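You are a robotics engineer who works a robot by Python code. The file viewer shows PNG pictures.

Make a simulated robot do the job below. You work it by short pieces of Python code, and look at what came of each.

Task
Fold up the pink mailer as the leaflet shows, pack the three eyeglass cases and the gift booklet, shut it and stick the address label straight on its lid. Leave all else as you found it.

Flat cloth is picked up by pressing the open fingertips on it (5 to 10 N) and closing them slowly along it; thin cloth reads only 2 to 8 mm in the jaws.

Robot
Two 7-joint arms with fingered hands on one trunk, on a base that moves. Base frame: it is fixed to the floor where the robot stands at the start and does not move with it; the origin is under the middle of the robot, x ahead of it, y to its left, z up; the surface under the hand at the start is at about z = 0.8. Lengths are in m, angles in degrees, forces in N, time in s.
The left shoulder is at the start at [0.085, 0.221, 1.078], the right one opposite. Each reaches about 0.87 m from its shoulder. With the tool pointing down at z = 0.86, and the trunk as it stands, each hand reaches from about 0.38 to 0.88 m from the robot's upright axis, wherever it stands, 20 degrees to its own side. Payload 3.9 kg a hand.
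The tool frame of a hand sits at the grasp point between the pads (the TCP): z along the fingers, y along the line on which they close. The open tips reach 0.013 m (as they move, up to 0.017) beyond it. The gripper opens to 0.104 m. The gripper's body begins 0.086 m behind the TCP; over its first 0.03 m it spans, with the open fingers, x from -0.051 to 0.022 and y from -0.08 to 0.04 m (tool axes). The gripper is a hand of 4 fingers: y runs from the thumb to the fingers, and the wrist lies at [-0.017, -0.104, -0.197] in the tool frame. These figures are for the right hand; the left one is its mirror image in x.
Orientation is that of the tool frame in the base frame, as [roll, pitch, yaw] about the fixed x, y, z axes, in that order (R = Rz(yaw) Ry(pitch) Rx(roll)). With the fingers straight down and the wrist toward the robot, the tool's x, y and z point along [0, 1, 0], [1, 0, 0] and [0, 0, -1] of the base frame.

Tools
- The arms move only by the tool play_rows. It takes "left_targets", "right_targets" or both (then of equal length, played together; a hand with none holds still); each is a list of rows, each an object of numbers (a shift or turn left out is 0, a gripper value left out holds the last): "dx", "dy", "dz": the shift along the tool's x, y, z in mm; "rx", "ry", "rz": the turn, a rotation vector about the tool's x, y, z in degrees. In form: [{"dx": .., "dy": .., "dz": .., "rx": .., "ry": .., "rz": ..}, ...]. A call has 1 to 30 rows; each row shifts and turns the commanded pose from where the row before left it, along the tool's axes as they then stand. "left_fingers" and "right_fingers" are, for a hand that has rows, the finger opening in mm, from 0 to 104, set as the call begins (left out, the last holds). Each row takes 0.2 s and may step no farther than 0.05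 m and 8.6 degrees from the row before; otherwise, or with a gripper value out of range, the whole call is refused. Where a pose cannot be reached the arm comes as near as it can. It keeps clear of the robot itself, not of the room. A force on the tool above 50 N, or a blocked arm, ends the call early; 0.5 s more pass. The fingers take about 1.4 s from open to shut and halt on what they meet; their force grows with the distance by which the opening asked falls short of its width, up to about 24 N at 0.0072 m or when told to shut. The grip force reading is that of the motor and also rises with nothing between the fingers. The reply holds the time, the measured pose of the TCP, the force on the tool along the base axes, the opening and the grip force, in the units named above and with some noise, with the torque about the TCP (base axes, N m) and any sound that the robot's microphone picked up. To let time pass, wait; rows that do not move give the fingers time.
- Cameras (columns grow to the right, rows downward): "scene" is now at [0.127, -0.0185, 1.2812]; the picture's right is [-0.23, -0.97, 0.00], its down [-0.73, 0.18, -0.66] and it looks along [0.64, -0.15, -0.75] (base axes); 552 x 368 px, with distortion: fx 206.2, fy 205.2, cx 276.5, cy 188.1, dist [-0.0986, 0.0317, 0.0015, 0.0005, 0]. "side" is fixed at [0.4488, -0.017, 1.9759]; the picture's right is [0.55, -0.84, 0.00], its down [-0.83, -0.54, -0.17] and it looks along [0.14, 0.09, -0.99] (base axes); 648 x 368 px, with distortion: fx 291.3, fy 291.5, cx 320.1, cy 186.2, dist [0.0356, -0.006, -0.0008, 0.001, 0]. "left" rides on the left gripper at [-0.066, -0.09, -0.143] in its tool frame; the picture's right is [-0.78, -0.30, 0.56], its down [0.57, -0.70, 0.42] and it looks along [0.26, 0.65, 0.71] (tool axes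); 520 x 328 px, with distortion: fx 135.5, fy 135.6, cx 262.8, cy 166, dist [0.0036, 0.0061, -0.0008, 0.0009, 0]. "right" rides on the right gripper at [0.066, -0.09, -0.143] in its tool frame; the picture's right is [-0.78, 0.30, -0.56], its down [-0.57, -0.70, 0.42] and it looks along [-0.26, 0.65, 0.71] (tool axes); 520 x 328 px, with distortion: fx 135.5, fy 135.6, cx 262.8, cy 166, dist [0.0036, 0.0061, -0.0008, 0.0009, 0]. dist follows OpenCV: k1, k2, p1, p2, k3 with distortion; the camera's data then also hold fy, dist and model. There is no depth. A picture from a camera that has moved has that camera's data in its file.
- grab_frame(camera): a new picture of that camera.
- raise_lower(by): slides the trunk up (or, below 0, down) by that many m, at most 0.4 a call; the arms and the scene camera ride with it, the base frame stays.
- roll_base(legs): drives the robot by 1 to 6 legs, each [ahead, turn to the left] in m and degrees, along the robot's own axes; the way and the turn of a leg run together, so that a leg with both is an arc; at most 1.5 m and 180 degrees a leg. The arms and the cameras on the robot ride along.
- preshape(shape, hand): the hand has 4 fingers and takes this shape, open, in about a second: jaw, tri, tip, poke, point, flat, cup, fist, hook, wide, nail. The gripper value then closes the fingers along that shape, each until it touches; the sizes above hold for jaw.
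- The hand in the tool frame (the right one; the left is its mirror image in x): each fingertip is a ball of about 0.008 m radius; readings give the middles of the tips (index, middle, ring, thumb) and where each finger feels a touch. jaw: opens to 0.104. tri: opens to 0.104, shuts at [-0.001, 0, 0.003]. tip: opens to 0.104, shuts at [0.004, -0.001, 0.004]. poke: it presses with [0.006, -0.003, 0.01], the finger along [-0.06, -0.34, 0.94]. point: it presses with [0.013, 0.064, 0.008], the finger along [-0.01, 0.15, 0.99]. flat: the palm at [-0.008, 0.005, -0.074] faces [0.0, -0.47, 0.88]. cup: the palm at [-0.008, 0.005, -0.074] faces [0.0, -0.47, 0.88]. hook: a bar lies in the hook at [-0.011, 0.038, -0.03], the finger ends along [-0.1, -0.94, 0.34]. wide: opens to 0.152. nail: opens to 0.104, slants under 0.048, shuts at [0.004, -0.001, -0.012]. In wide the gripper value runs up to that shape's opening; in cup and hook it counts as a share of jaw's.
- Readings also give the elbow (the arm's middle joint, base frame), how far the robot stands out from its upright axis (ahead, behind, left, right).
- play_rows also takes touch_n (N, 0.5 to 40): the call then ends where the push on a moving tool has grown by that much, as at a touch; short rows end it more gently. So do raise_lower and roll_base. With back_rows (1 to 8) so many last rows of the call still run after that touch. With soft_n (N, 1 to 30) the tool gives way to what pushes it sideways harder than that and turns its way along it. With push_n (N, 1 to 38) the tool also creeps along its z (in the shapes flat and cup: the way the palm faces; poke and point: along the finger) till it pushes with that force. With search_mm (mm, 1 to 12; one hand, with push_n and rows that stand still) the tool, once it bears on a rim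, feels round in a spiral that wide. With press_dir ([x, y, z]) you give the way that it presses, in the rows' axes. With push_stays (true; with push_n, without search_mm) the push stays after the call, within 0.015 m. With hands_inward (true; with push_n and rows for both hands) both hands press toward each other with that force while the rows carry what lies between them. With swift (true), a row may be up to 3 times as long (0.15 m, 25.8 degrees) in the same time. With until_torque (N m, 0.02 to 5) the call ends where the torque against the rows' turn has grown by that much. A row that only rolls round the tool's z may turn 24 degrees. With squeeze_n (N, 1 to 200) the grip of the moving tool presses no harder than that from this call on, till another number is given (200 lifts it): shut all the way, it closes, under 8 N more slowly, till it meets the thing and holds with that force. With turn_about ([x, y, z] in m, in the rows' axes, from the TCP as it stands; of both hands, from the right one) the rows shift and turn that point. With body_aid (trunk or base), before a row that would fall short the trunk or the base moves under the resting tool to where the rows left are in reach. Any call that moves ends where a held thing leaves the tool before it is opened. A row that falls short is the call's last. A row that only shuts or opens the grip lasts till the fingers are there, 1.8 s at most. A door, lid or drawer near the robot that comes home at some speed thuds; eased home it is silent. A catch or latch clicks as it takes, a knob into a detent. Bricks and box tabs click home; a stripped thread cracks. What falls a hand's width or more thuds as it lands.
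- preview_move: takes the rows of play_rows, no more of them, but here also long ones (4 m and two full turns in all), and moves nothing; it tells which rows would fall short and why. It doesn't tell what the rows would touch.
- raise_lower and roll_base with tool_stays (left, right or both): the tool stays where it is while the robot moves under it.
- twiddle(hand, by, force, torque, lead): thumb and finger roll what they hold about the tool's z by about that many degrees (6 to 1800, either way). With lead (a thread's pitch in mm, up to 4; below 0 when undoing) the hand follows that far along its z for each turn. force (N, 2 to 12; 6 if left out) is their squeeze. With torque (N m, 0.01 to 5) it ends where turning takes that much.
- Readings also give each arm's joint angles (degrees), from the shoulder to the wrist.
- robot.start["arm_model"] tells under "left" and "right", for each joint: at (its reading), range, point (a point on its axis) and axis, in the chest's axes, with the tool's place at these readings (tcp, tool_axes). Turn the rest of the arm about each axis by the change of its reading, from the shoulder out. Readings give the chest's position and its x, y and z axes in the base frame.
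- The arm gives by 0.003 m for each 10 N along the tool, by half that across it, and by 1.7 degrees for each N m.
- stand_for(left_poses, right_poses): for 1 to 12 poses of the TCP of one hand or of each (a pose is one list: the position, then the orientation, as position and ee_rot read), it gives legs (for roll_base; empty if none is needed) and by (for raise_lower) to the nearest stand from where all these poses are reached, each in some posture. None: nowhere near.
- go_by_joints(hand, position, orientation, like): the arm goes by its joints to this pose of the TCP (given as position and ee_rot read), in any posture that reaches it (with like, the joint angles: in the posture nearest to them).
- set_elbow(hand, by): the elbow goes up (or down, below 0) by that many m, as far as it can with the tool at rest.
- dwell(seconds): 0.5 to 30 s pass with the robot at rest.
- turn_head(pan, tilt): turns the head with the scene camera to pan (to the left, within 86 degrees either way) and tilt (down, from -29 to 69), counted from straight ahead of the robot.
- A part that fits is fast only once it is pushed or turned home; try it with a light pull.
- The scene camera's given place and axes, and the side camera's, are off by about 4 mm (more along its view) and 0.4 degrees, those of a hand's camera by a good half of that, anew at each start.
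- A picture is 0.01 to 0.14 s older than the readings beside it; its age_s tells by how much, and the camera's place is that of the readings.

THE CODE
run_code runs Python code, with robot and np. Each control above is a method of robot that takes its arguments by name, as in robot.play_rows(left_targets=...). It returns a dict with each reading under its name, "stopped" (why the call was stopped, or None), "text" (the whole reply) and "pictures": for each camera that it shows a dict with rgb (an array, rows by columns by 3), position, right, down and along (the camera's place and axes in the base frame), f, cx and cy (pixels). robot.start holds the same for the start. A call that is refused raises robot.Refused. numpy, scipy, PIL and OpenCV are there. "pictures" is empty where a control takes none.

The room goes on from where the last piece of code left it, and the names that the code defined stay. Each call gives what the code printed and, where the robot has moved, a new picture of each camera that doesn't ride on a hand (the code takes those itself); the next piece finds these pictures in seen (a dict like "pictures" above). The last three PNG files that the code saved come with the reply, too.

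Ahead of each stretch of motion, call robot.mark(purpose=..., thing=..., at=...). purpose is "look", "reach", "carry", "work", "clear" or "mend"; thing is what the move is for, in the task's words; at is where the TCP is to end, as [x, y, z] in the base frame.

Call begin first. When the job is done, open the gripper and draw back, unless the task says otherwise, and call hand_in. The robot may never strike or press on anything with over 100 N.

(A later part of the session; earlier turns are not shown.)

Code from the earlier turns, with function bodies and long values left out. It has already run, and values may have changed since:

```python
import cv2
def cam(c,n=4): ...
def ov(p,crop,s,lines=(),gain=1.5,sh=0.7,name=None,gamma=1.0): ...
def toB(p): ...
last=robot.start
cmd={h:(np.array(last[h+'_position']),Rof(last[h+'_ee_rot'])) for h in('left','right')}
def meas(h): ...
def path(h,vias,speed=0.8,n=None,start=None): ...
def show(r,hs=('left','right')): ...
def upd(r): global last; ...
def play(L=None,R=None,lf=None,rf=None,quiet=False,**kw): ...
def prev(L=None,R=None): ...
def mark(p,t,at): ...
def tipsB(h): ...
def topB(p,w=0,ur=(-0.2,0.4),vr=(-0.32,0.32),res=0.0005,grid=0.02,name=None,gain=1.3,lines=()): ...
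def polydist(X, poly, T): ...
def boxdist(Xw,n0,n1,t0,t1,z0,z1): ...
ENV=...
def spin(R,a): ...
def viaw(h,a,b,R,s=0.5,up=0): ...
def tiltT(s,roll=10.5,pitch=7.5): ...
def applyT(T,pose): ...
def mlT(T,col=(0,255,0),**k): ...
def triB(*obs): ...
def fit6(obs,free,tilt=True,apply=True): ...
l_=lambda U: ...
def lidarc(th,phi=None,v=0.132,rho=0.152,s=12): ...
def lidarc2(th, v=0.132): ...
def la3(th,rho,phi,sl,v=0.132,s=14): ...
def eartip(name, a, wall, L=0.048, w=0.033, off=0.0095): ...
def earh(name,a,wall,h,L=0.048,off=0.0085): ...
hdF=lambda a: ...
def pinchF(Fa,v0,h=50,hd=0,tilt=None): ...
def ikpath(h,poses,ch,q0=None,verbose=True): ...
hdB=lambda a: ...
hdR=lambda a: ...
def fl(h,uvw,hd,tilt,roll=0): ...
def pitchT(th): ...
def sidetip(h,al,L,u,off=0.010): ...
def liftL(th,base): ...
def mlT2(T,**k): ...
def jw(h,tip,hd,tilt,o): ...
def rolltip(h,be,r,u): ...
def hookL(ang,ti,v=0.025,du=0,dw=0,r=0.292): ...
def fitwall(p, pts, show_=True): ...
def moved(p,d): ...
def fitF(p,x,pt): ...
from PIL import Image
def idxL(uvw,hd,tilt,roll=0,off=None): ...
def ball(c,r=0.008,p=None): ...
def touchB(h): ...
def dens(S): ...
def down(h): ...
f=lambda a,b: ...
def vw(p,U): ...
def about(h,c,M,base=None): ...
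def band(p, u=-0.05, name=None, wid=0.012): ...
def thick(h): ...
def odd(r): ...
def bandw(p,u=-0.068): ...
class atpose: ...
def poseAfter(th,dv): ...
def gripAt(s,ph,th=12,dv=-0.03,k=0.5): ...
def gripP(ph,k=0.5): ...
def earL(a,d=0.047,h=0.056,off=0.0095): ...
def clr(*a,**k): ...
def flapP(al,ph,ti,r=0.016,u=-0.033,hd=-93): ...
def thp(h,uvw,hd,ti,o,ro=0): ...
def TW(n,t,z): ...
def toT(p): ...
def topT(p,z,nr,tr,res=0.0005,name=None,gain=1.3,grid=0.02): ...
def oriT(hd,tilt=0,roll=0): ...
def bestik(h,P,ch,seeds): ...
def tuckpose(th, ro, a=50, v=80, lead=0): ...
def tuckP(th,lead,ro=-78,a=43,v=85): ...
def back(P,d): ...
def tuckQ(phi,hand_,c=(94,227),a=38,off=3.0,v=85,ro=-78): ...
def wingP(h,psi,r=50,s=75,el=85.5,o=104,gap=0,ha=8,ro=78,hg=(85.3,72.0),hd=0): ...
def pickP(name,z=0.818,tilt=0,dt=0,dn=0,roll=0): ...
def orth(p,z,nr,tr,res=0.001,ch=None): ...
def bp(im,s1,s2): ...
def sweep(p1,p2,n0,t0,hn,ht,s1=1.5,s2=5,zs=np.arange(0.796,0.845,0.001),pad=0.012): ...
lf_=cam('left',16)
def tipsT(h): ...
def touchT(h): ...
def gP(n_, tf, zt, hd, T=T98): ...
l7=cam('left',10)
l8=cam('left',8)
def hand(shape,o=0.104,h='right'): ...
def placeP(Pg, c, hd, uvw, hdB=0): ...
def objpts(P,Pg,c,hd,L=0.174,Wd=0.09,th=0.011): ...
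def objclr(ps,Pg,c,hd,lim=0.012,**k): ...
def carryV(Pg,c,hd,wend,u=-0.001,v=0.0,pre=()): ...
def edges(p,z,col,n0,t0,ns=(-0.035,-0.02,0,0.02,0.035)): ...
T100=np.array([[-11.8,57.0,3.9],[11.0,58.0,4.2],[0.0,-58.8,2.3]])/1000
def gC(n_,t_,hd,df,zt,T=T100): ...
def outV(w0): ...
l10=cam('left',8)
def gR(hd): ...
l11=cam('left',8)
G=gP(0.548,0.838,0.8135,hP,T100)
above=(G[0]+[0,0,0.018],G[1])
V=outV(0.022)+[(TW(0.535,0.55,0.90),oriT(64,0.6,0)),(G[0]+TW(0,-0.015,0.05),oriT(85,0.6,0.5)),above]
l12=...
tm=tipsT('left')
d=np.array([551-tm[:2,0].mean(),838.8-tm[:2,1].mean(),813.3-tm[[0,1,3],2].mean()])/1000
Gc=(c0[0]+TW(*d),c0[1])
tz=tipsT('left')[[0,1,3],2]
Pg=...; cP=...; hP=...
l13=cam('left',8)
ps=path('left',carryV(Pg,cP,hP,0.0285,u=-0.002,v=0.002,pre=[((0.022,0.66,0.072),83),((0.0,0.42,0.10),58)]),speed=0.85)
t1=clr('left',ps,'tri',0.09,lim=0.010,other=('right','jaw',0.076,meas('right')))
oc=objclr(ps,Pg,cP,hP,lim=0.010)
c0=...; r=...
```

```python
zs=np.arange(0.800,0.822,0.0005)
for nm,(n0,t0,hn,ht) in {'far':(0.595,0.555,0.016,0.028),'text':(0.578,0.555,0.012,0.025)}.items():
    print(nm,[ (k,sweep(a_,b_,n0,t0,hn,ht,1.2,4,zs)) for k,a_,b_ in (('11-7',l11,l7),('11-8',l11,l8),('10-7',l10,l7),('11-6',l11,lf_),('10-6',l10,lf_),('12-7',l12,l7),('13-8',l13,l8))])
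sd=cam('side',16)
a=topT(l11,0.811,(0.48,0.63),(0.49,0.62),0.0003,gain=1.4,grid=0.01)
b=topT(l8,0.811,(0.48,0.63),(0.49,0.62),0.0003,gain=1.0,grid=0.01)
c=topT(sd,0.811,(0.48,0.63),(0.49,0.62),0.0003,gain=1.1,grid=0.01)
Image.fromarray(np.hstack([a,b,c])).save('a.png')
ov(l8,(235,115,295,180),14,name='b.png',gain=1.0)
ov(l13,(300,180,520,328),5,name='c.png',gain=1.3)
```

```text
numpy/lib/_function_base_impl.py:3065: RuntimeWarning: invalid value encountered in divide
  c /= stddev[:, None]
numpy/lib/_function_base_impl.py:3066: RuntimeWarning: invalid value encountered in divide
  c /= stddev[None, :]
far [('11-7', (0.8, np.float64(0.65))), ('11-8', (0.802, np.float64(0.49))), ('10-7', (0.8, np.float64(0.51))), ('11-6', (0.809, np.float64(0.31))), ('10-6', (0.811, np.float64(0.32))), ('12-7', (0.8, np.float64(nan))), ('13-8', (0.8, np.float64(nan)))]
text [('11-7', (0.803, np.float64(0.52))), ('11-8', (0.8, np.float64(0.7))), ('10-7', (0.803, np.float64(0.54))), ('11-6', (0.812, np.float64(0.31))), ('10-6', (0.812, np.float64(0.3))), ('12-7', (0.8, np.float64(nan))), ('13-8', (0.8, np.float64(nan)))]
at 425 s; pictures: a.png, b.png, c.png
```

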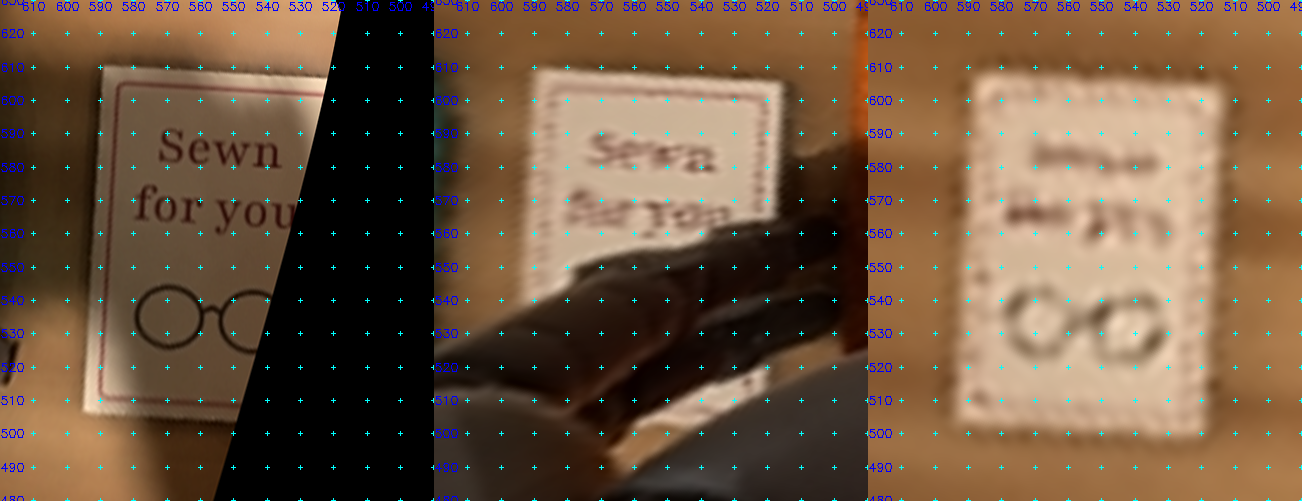

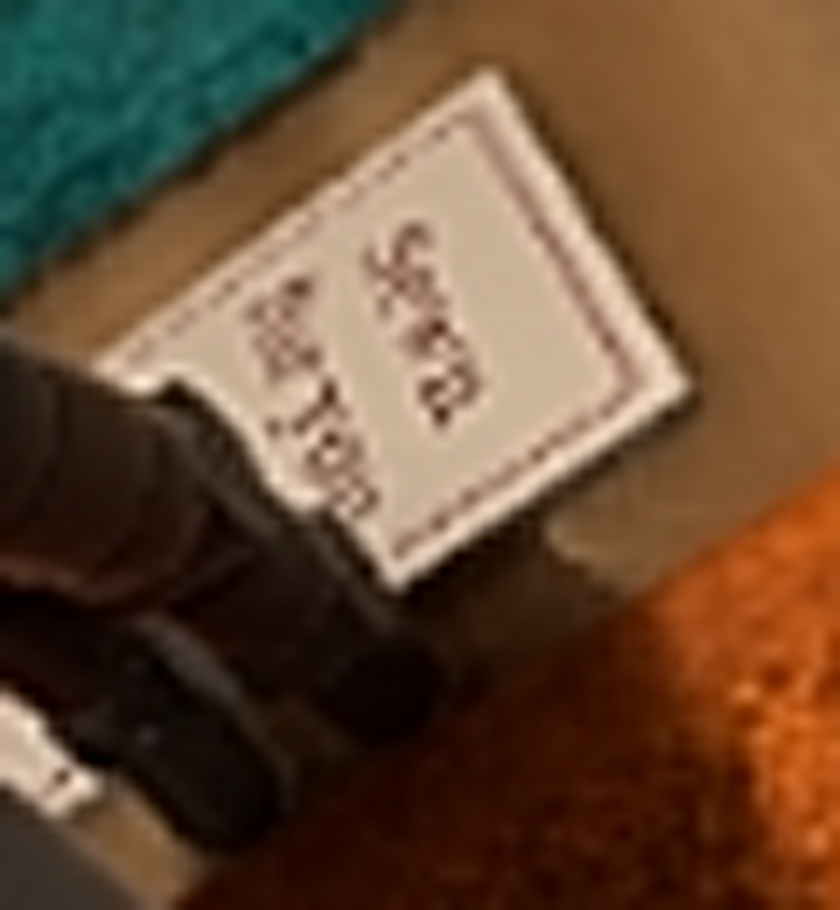

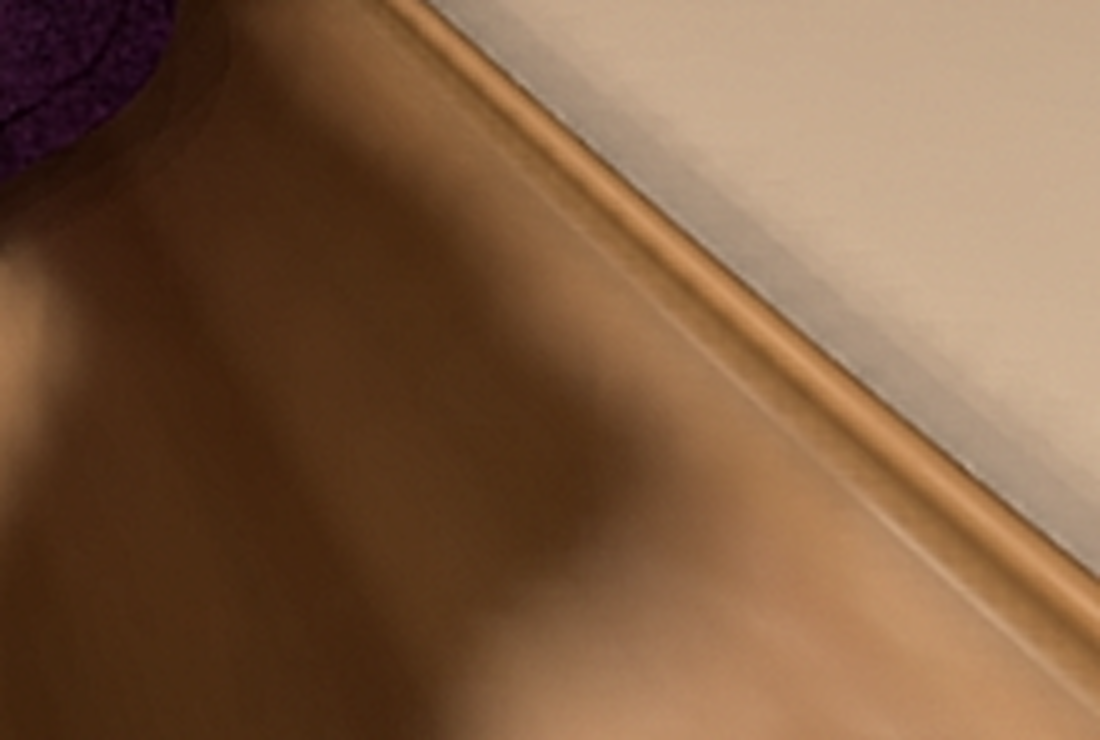

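```python
T88=np.array([[-11.6,51.0,3.6],[10.7,52.0,3.9],[0.3,-53.0,3.0]])/1000
def gR(hd): return oriT(hd,0.2,0.5)
hK=86.8
G=gC(0.5575,0.5553,hK,0.052,0.8135,T88); print(np.round(toT(G[0]+T88@G[1].T)*1000,1))
above=(G[0]+[0,0,0.012],G[1])
V=outV(0.028)+[(TW(0.545,0.47,0.885),oriT(70,0.4,0)),(G[0]+TW(0,-0.008,0.04),oriT(84,0.2,0.5)),above]
c0=cmd['left']
ps=[(c0[0]+[0,0,0.0005],c0[1]),(c0[0]+[0,0,0.002],c0[1])]
ps+=path('left',V,start=ps[-1],speed=0.9)
print(len(ps))
t1=clr('left',ps[2:-3],'tri',0.1,lim=0.008,skip=('base',)); r=prev(L=ps)
if 'every row is in reach' in r['text'] and 'clear' in t1:
    mark('clear','purple eyeglass case',ps[3][0])
    r=play(L=ps[:2],lf=100,squeeze_n=200,quiet=True); print(r['stopped'],odd(r))
    mark('reach','gift booklet',G[0])
    k=next(i for i,p in enumerate(ps) if toB(p[0])[1]>0.2)
    r=play(L=ps[2:]); print(np.round(tipsT('left'),1))
    l14=cam('left',8); sd=cam('side',6)
    topT(l14,0.8115,(0.47,0.65),(0.46,0.65),0.0002,name='a.png',gain=1.4,grid=0.01)
    topB(sd,0.025,(-0.13,0.14),(-0.16,0.16),0.0004,name='b.png')
```

```text
[[571.5 606.1 813.6]
 [549.3 608.3 813.4]
 [553.8 502.9 813.9]]
19
    left clear
every row is in reach
left fingertips at the last pose, as now bent (base frame): [[0.729, 0.406, 0.825], [0.708, 0.414, 0.825], [0.67, 0.368, 0.893], [0.68, 0.314, 0.825]]
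None []
t 434.9 stopped None
  left B [ 36.9 511.9  26.4] err [ 1.9 -1.2  0.3] ang 0.3 F [-0.4 -0.8  0.5] M [ 0.03 -0.01  0.  ] w 0.0922 gf 0.0 q [ 16.  28.  -5.  85.  -8. -94.  82.]
  right B [ 164.8 -182.4  146.1] err [-1.4  0.1  0.6] ang 0.2 F [ 0.3 -0.   0.4] M [-0.02  0.02  0.04] w 0.0771 gf 0.1 q [  5.  13.  19. 101.  84. -63.  12.]
  > left joints allow a turn about the tool's z of: [170.0, -80.0]
[[573.7 611.5 827. ]
 [551.4 611.4 825.4]
 [528.8 549.  883. ]
 [555.3 496.7 828.2]]
at 436 s; pictures: scene, side, a.png, b.png
```

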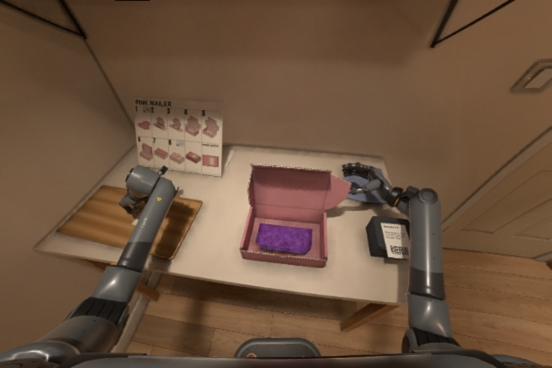

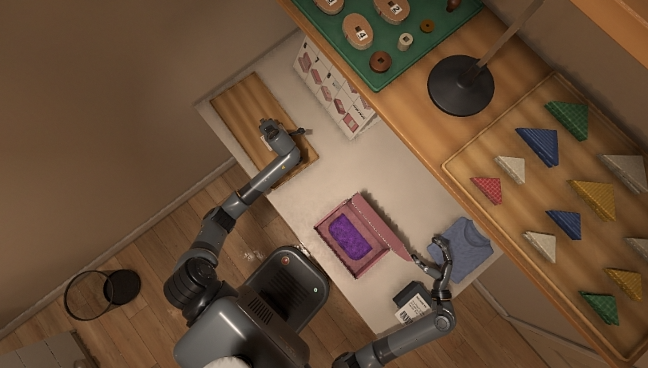

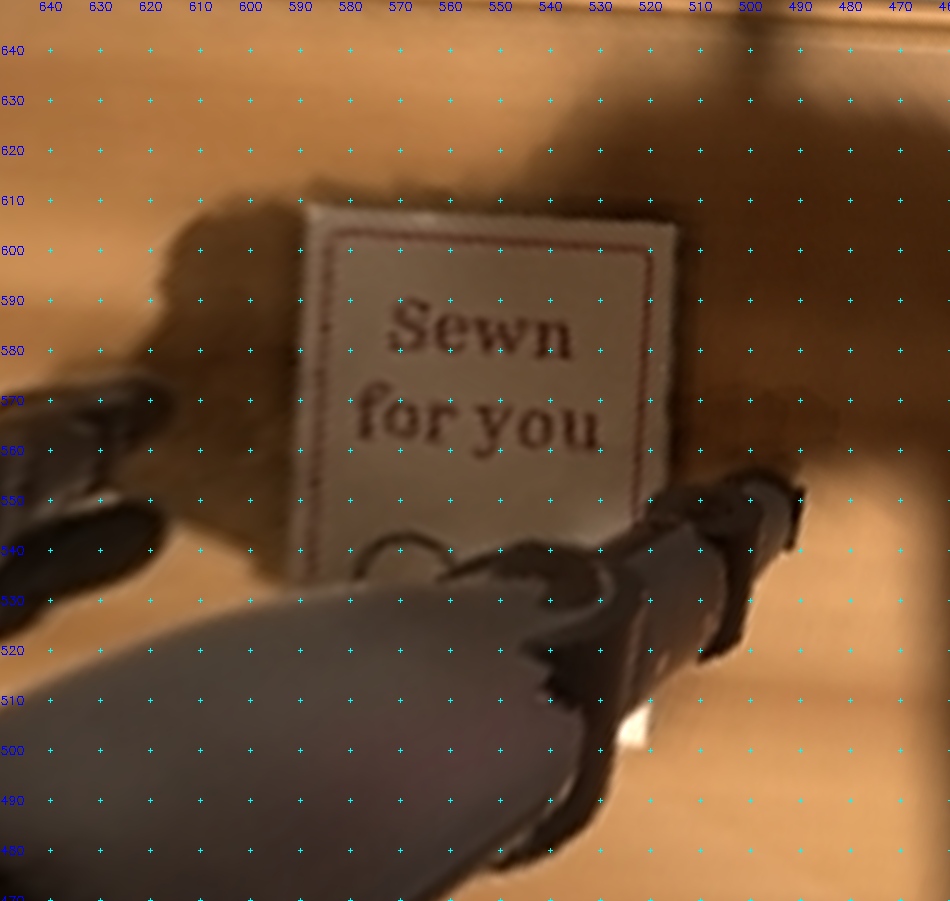

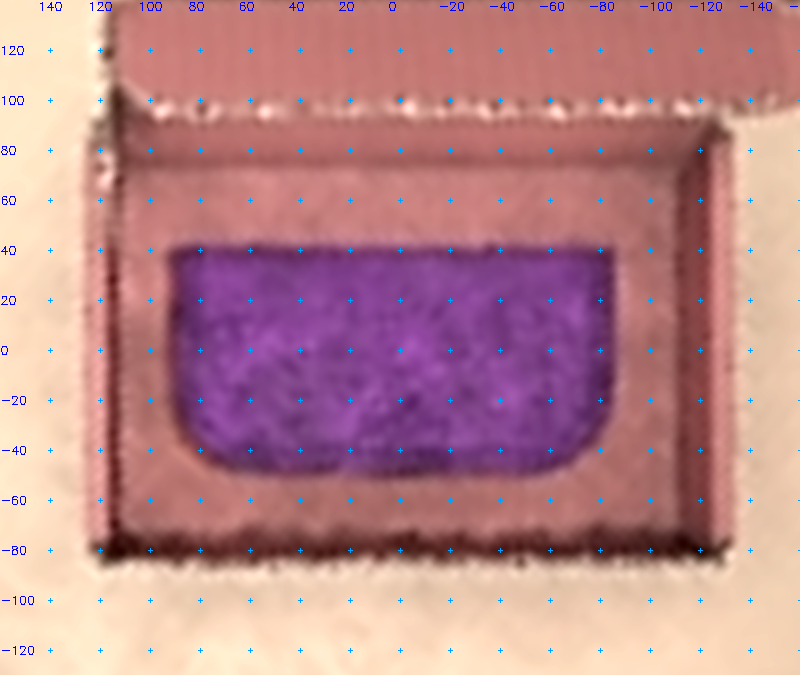

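```python
c0=cmd['left']; R_=oriT(hK,1.3,0.8)
tm=tipsT('left'); dz=(812.6-tm[[0,1,3],2].mean())/1000
Gc=(c0[0]+TW(-0.002,0.0005,dz),R_)
ps=[(Gc[0]+[0,0,z],Gc[1]) for z in (0.009,0.004,0.001,-0.001)]
r=play(L=ps,lf=88,touch_n=2.0); print(np.round(tipsT('left'),1),touchT('left'))
tz=tipsT('left')[[0,1,3],2]
if tz.max()<815.5:
    r=play(L=[cmd['left']]*5,lf=50,squeeze_n=9); print(np.round(tipsT('left'),1),touchT('left'))
    tt=touchT('left')
    if tt and tt[0] and tt[1] and tt[3] and last['left_grip_width']>0.066:
        Pg=meas('left'); mid_=(np.array(tt[0])+np.array(tt[1]))/4+np.array(tt[3])/2
        cK=TW(0.5565,mid_[1]/1000,0.811)
        mark('carry','gift booklet',placeP(Pg,cK,hK,(-0.003,0.002,0.031))[0])
        c0=cmd['left']
        r=play(L=[(c0[0]+TW(0,-0.1*d_,d_),c0[1]) for d_ in (0.005,0.014,0.028)]); print(touchT('left'))
l15=cam('left',8)
ov(l15,(200,80,420,300),5,name='b.png',gain=1.5,gamma=0.8)
```

```text
t 439.0 stopped stopped in row 4 (left hand): the force on the tool changed by as much as was asked; the commanded pose now lies on the row's line, as far along as the tool got
  left B [ 34.7 513.8  13.8] err [1.6 0.2 3. ] ang 0.6 F [ 0.4 -0.3  0.6] M [-0.04  0.03  0.03] w 0.0878 gf 0.1 q [ 15.  28.  -6.  83.  -9. -92.  82.]
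  right B [ 164.7 -182.6  146.2] err [-1.6 -0.1  0.7] ang 0.2 F [ 0.5  0.1 -0.1] M [-0.04 -0.    0.  ] w 0.0771 gf 0.0 q [  5.  13.  19. 101.  84. -63.  12.]
  > left_touch: [-, -, -, [-0.0002, -0.0529, 0.0112]]
  > left joints allow a turn about the tool's z of: [170.0, -80.0]
  > stopped in row 4 (left hand): the force on the tool changed by as much as was asked; the commanded pose now lies on the row's line, as far along as the tool got
[[571.1 606.8 813.8]
 [548.6 608.8 814.1]
 [526.6 550.3 870.3]
 [553.7 503.6 813. ]] [None, None, None, [553.8, 503.9, 804.6]]
t 440.8 stopped None
  left B [ 34.  513.4  15.5] err [-0.7 -0.4  1.7] ang 0.3 F [-0.4 -1.4  4.6] M [ 0.02 -0.03  0.  ] w 0.063 gf 5.7 q [ 15.  28.  -6.  84.  -9. -92.  82.]
  right B [ 165.2 -183.5  145.9] err [-1.1 -1.   0.4] ang 0.1 F [-0.5  0.2 -0.6] M [-0.    0.01  0.  ] w 0.0771 gf 0.0 q [  5.  13.  19. 101.  84. -63.  12.]
  > left_mean force: [-0.34, -0.83, 3.37]
  > left_touch: [[-0.0101, 0.0349, 0.0107], [0.0115, 0.0358, 0.0094], -, [-0.0003, -0.039, 0.0077]]
  > right_mean force: [0.12, -0.12, 0.02]
  > left joints allow a turn about the tool's z of: [170.0, -80.0]
[[567.8 592.3 815. ]
 [547.  595.2 815.7]
 [526.  550.  878.8]
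 [553.6 513.  814.1]] [[568.0, 590.6, 808.5], [546.5, 592.6, 810.0], None, [554.1, 517.3, 809.9]]
at 441 s; pictures: scene, side, b.png
```

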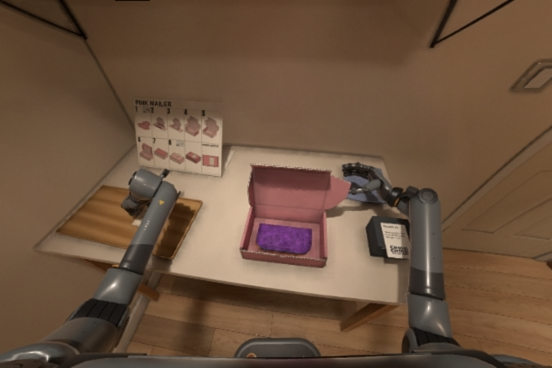

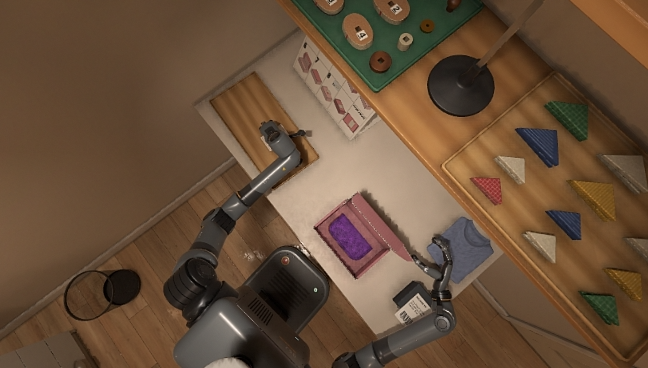

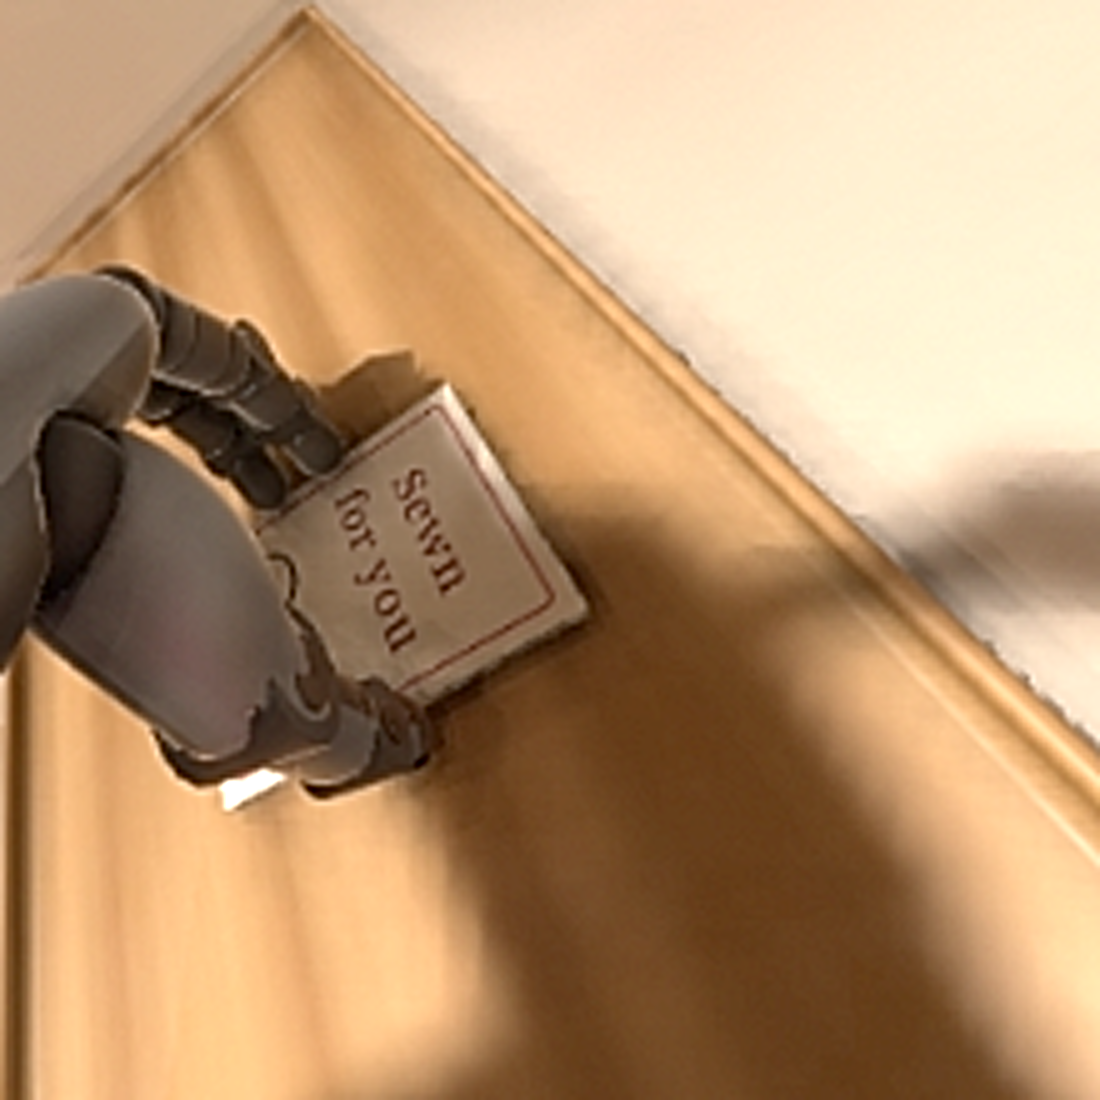

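```python
Pg=meas('left'); cK=TW(0.5565,0.5545,0.811)
mark('carry','gift booklet',placeP(Pg,cK,hK,(-0.003,0.002,0.031))[0])
c0=cmd['left']
r=play(L=[(c0[0]+TW(0,0,d_),c0[1]) for d_ in (0.002,0.005,0.009)]); print(np.round(tipsT('left'),1),touchT('left'))
l16=cam('left',8)
ov(l16,(200,80,420,300),5,name='b.png',gain=1.5,gamma=0.8)
```

```text
t 441.8 stopped None
  left B [ 33.3 514.6  21.8] err [-1.4  0.7 -1. ] ang 0.1 F [-0.3 -0.4 -0.7] M [ 0.    0.02 -0.01] w 0.0538 gf 9.4 q [ 15.  28.  -5.  84.  -9. -93.  82.]
  right B [ 164.9 -183.1  146. ] err [-1.3 -0.6  0.5] ang 0.2 F [ 0.5 -0.5  0.4] M [-0.03  0.01  0.01] w 0.0771 gf 0.1 q [  5.  13.  19. 101.  84. -63.  12.]
  > left_touch: [[-0.0143, 0.0339, 0.0122], [0.0152, 0.0349, 0.0128], -, [0.0056, -0.0391, 0.0122]]
  > left joints allow a turn about the tool's z of: [170.0, -80.0]
[[567.6 589.5 821.3]
 [545.5 593.  821.7]
 [524.7 552.5 886.4]
 [553.6 521.2 821.7]] [[571.5, 590.5, 813.2], [542.1, 593.2, 812.8], None, [547.4, 518.8, 811.8]]
at 442 s; pictures: scene, side, b.png
```

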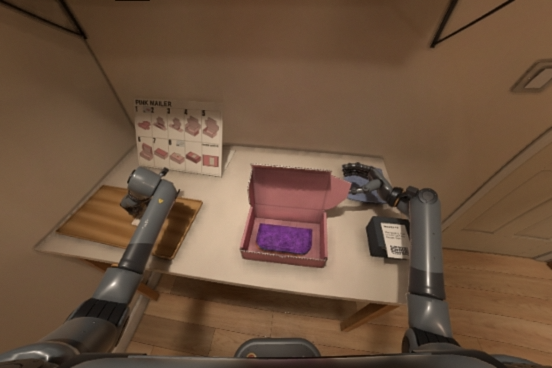

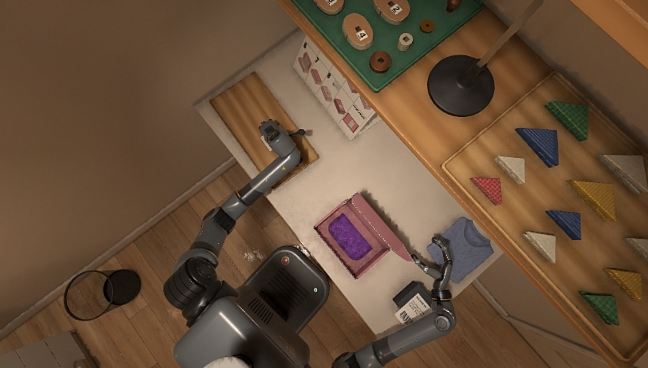

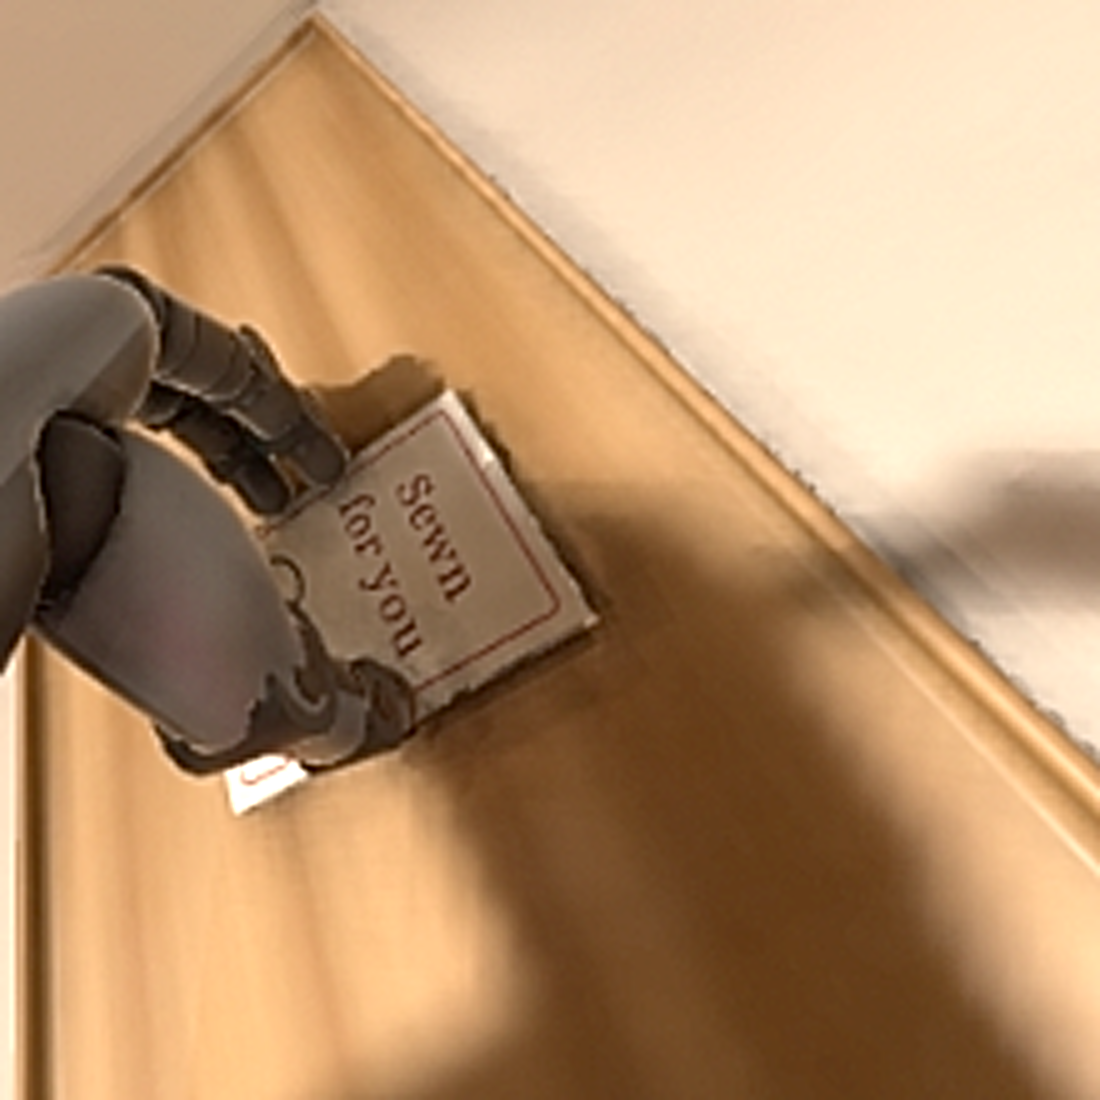

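```python
l16b=cam('left',8)
c0=cmd['left']
r=play(L=[(c0[0]+TW(0,-0.1*d_,d_),c0[1]) for d_ in (0.004,0.011,0.019)]); print(np.round(tipsT('left'),1),touchT('left'))
l17=cam('left',8)
ims=[ov(p,(235,145,330,250),5,gain=1.5,gamma=0.8) for p in (l16,l16b,l17)]
Image.fromarray(np.hstack(ims)).save('a.png')
def shift(p,q,box):
    x0,y0,x1,y1=box;a=bp(np.log(p['rgb'].astype(np.float32).sum(2)+1),0.7,3)[y0:y1,x0:x1];b=bp(np.log(q['rgb'].astype(np.float32).sum(2)+1),0.7,3)[y0:y1,x0:x1]
    M=np.eye(2,3,dtype=np.float32);cc,M=cv2.findTransformECC(a,b,M,cv2.MOTION_TRANSLATION);return np.round(M[:,2],2),round(cc,2)
print(shift(l16,l16b,(277,174,298,205)),shift(l16,l17,(277,174,298,205)))
```

```text
t 442.8 stopped None
  left B [ 33.7 511.9  40.3] err [-0.9 -0.1 -1.5] ang 0.2 F [-0.5 -0.1 -0.3] M [-0.02  0.02 -0.02] w 0.0537 gf 9.0 q [ 15.  28.  -5.  87.  -9. -96.  80.]
  right B [ 165.  -183.2  146. ] err [-1.2 -0.7  0.5] ang 0.2 F [0.2 0.3 0. ] M [0.01 0.03 0.02] w 0.0771 gf 0.1 q [  5.  13.  19. 101.  84. -63.  12.]
  > left_touch: [[-0.0135, 0.0341, 0.0133], [0.0145, 0.0349, 0.0135], -, [0.0066, -0.0393, 0.0123]]
  > left joints allow a turn about the tool's z of: [180.0, -90.0]
[[568.  586.8 839.8]
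 [546.  590.3 840.2]
 [525.8 550.  906.8]
 [554.  518.5 840.2]] [[571.1, 588.1, 830.6], [543.2, 590.5, 830.6], None, [546.8, 515.9, 830.2]]
(array([-0.01,  0.  ], dtype=float32), 1.0) (array([0.17, 0.1 ], dtype=float32), 0.99)
at 443 s; pictures: scene, side, a.png
```

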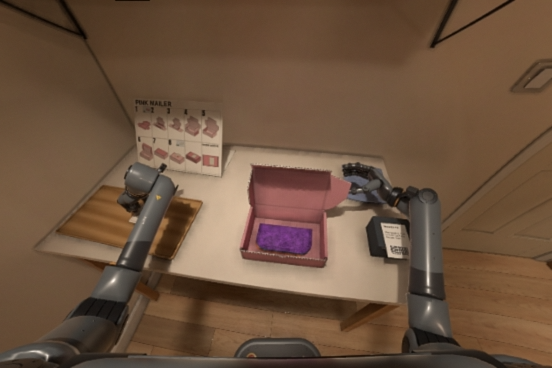

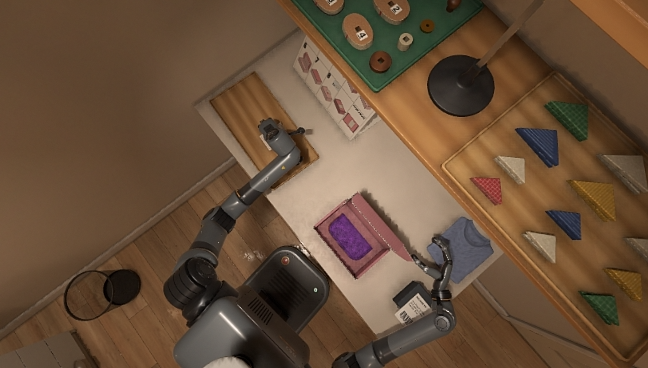

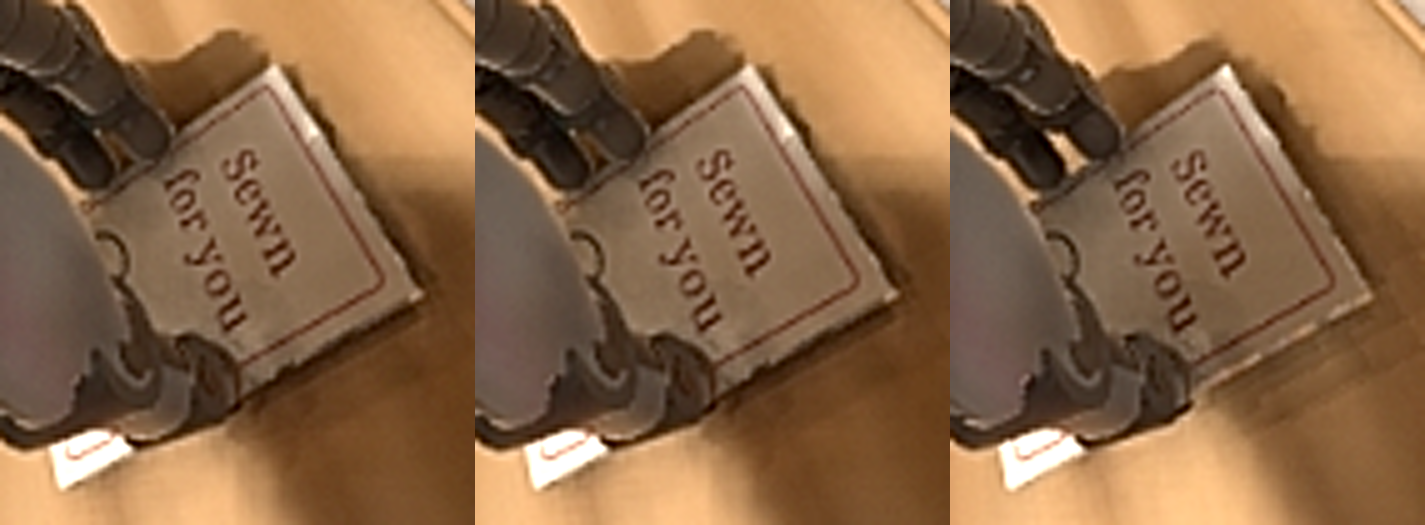

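```python
r=upd(robot.dwell(seconds=1.0)); show(r,('left',))
l18=cam('left',8)
print(shift(l17,l18,(277,174,298,205)),shift(l16,l18,(277,174,298,205)))
print(np.array(last['left_fingertips'])*1000)
ov(l18,(235,145,330,250),10,gain=1.5,gamma=0.7,name='a.png')
```

```text
t 443.8 stopped None
  left B [ 33.9 511.9  40.2] err [-0.8 -0.  -1.6] ang 0.1 F [-0.4 -0.3 -0.5] M [-0.    0.01 -0.02] w 0.0537 gf 9.2 q [ 16.  28.  -5.  87.  -9. -96.  81.]
  > left_mean force: [0.16, 0.12, -0.22]
  > left_touch: [[-0.0141, 0.0337, 0.0131], [0.0152, 0.0348, 0.0127], -, [0.0059, -0.0396, 0.0124]]
  > right_mean force: [0.04, -0.38, 0.26]
(array([-0.02,  0.01], dtype=float32), 1.0) (array([0.17, 0.11], dtype=float32), 0.99)
[[-10.4  32.9   4.1]
 [ 11.8  35.1   3.9]
 [ 30.1  -4.9 -63.4]
 [ -0.3 -36.1   2.3]]
at 444 s; pictures: scene, side, a.png
```

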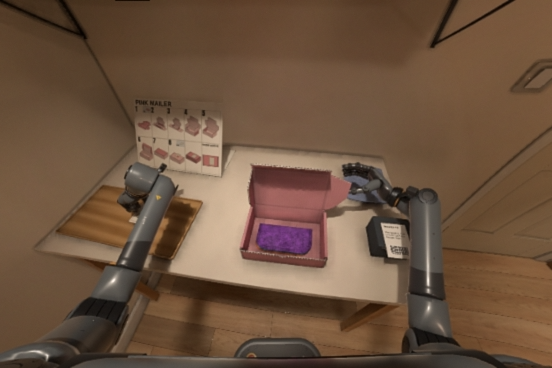

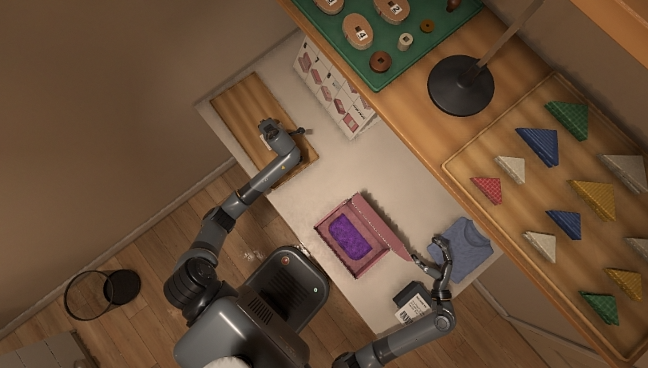

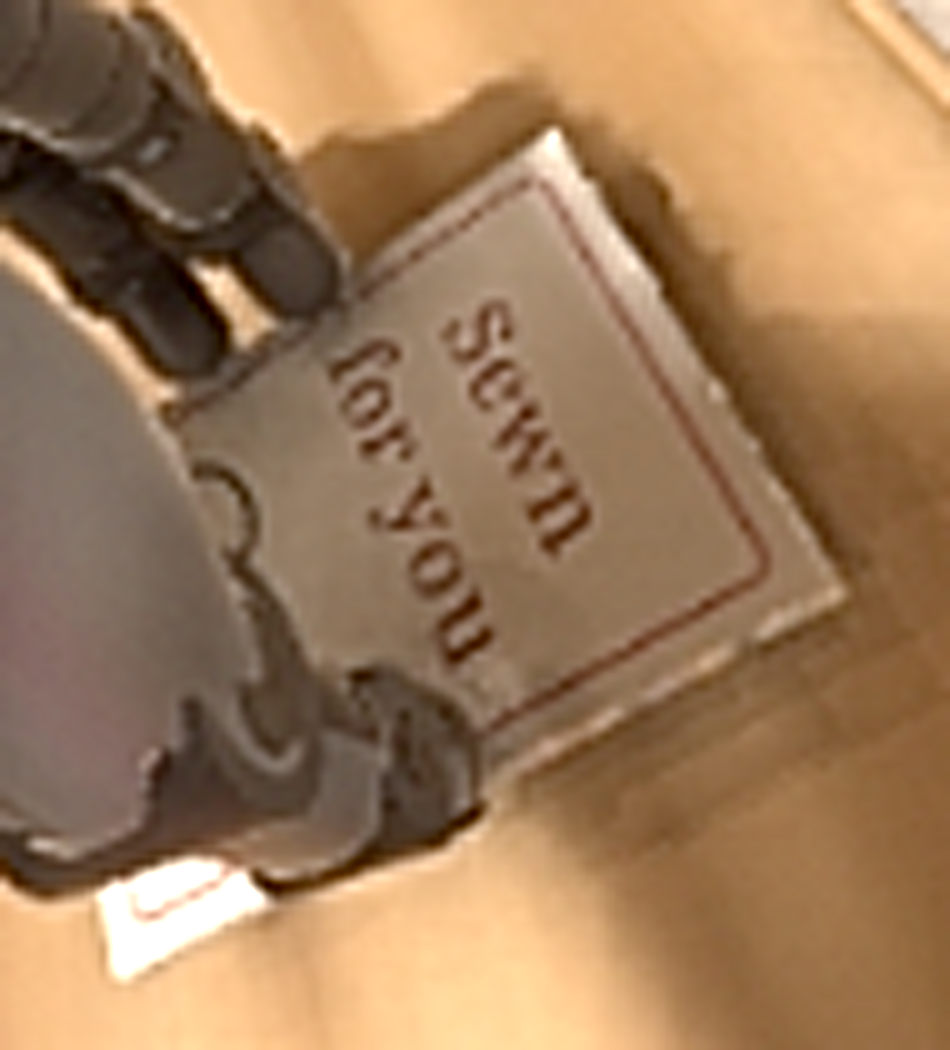

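```python
ps=path('left',carryV(Pg,cK,hK,0.039,u=-0.002,v=0.002,pre=[((0.018,0.44,0.075),74)]),speed=0.72)
print(len(ps))
t1=clr('left',ps,'tri',0.06,lim=0.010,other=('right','jaw',0.076,meas('right'))); oc=objclr(ps,Pg,cK,hK,lim=0.010,L=0.104,Wd=0.074,th=0.017)
r=prev(L=ps)
if 'every row is in reach' in r['text'] and ('clear' in t1 or all('tray' in l for l in t1.strip().split('\n'))) and set(oc)<={'tray'}:
    r=play(L=ps)
    if not r['stopped']:
        c0=cmd['left']
        r=play(L=[(c0[0]-[0,0,d],c0[1]) for d in (0.003,0.005,0.007,0.009,0.011)],touch_n=1.2)
        print(np.round(tipsB('left'),1)); print(thick('left'),np.round(toB(Pg[0])*1000,1))
    S7={c:cam(c,4) for c in ('scene','left','side')}
    ov(S7['left'],(100,20,460,328),3,name='a.png',gain=1.3)
    topB(S7['side'],0.025,(-0.13,0.14),(-0.16,0.16),0.0004,name='b.png')
```

```text
21
    left clear
   obj {'tray': [(0, 6)]}
every row is in reach
left fingertips at the last pose, as now bent (base frame): [[0.542, -0.135, 0.843], [0.551, -0.116, 0.843], [0.516, -0.086, 0.911], [0.479, -0.105, 0.843]]
t 448.1 stopped stopped in row 20 (left hand): the held thing left the tool; the commanded pose is now the measured one
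  left B [-20.7   7.8 104.4] err [-20.2   5.3  57.9] ang 0.4 F [-0.5 -0.6  0.7] M [-0.01 -0.03  0.03] w 0.0485 gf 0.1 q [ 16.  15. -55. 124.  -9. -97.  52.]
  right B [ 164.1 -184.2  147.7] err [-2.1 -1.7  2.2] ang 0.2 F [-0.3  0.4  0.4] M [-0.05  0.02  0.03] w 0.0771 gf 0.0 q [  5.  13.  19. 101.  84. -63.  12.]
  > left joints allow a turn about the tool's z of: [260.0, -40.0]
  > stopped in row 20 (left hand): the held thing left the tool; the commanded pose is now the measured one
at 448 s; pictures: scene, side, a.png, b.png
```

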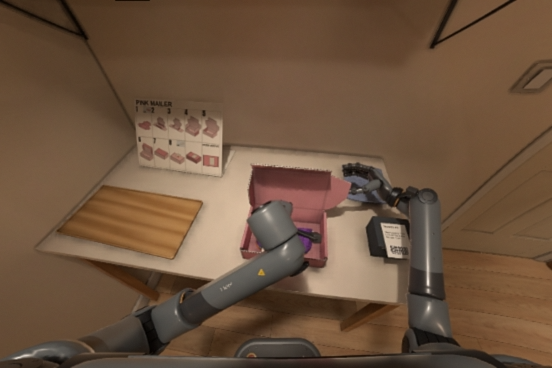

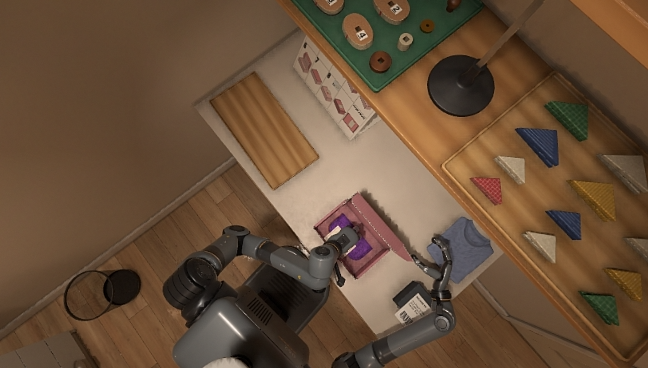

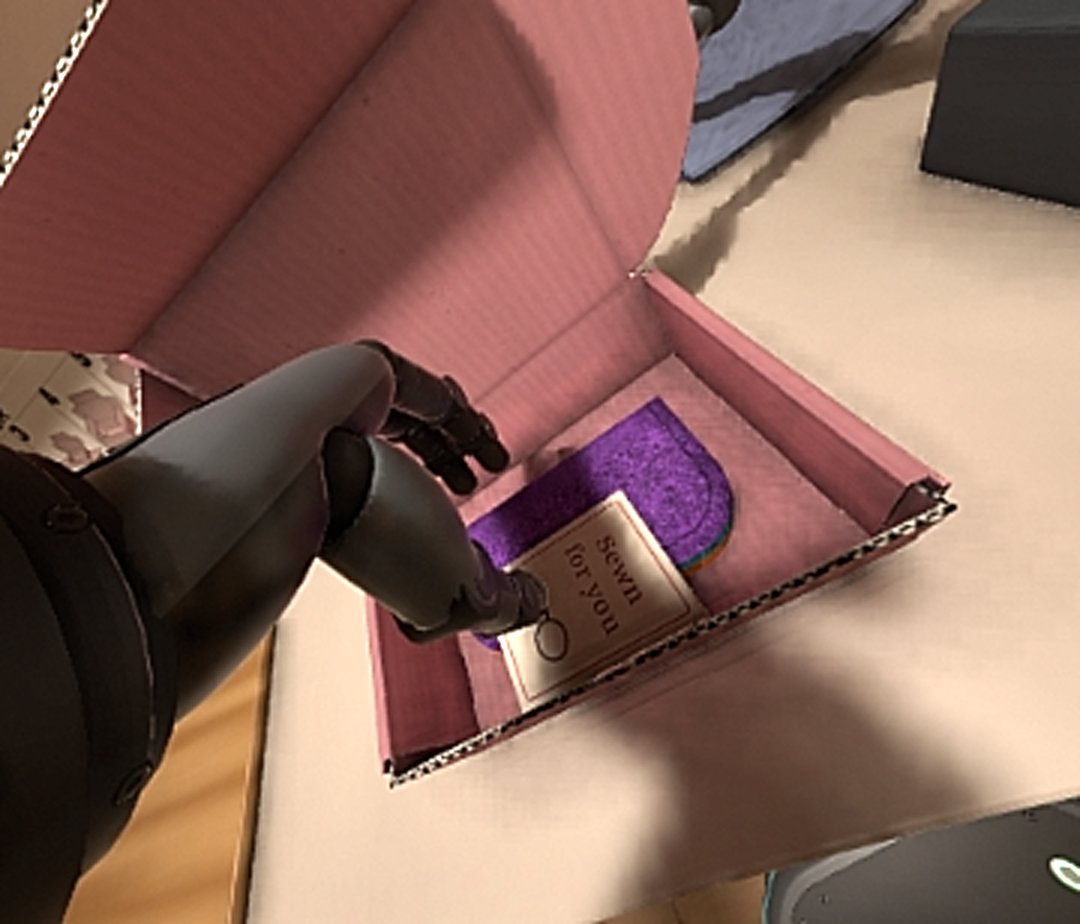

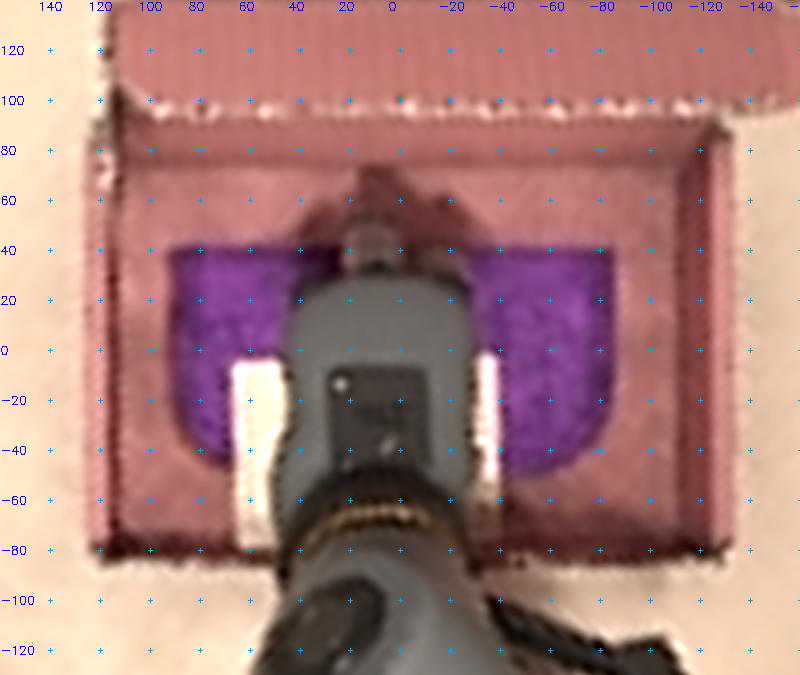

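```python
lb=cam('left',12); sd=cam('side',12)
a=topB(lb,0.028,(-0.10,0.06),(-0.11,0.11),0.0002,name='a.png',grid=0.01,gain=1.5)
topB(sd,0.028,(-0.10,0.06),(-0.11,0.11),0.0002,name='b.png',grid=0.01,gain=1.0)
ov(lb,(240,140,360,270),8,name='c.png',gain=1.5,gamma=0.8)
print(np.round(toB(lb['position'])*1000))
```

```text
[-113.  -61.  246.]
at 448 s; pictures: a.png, b.png, c.png
```

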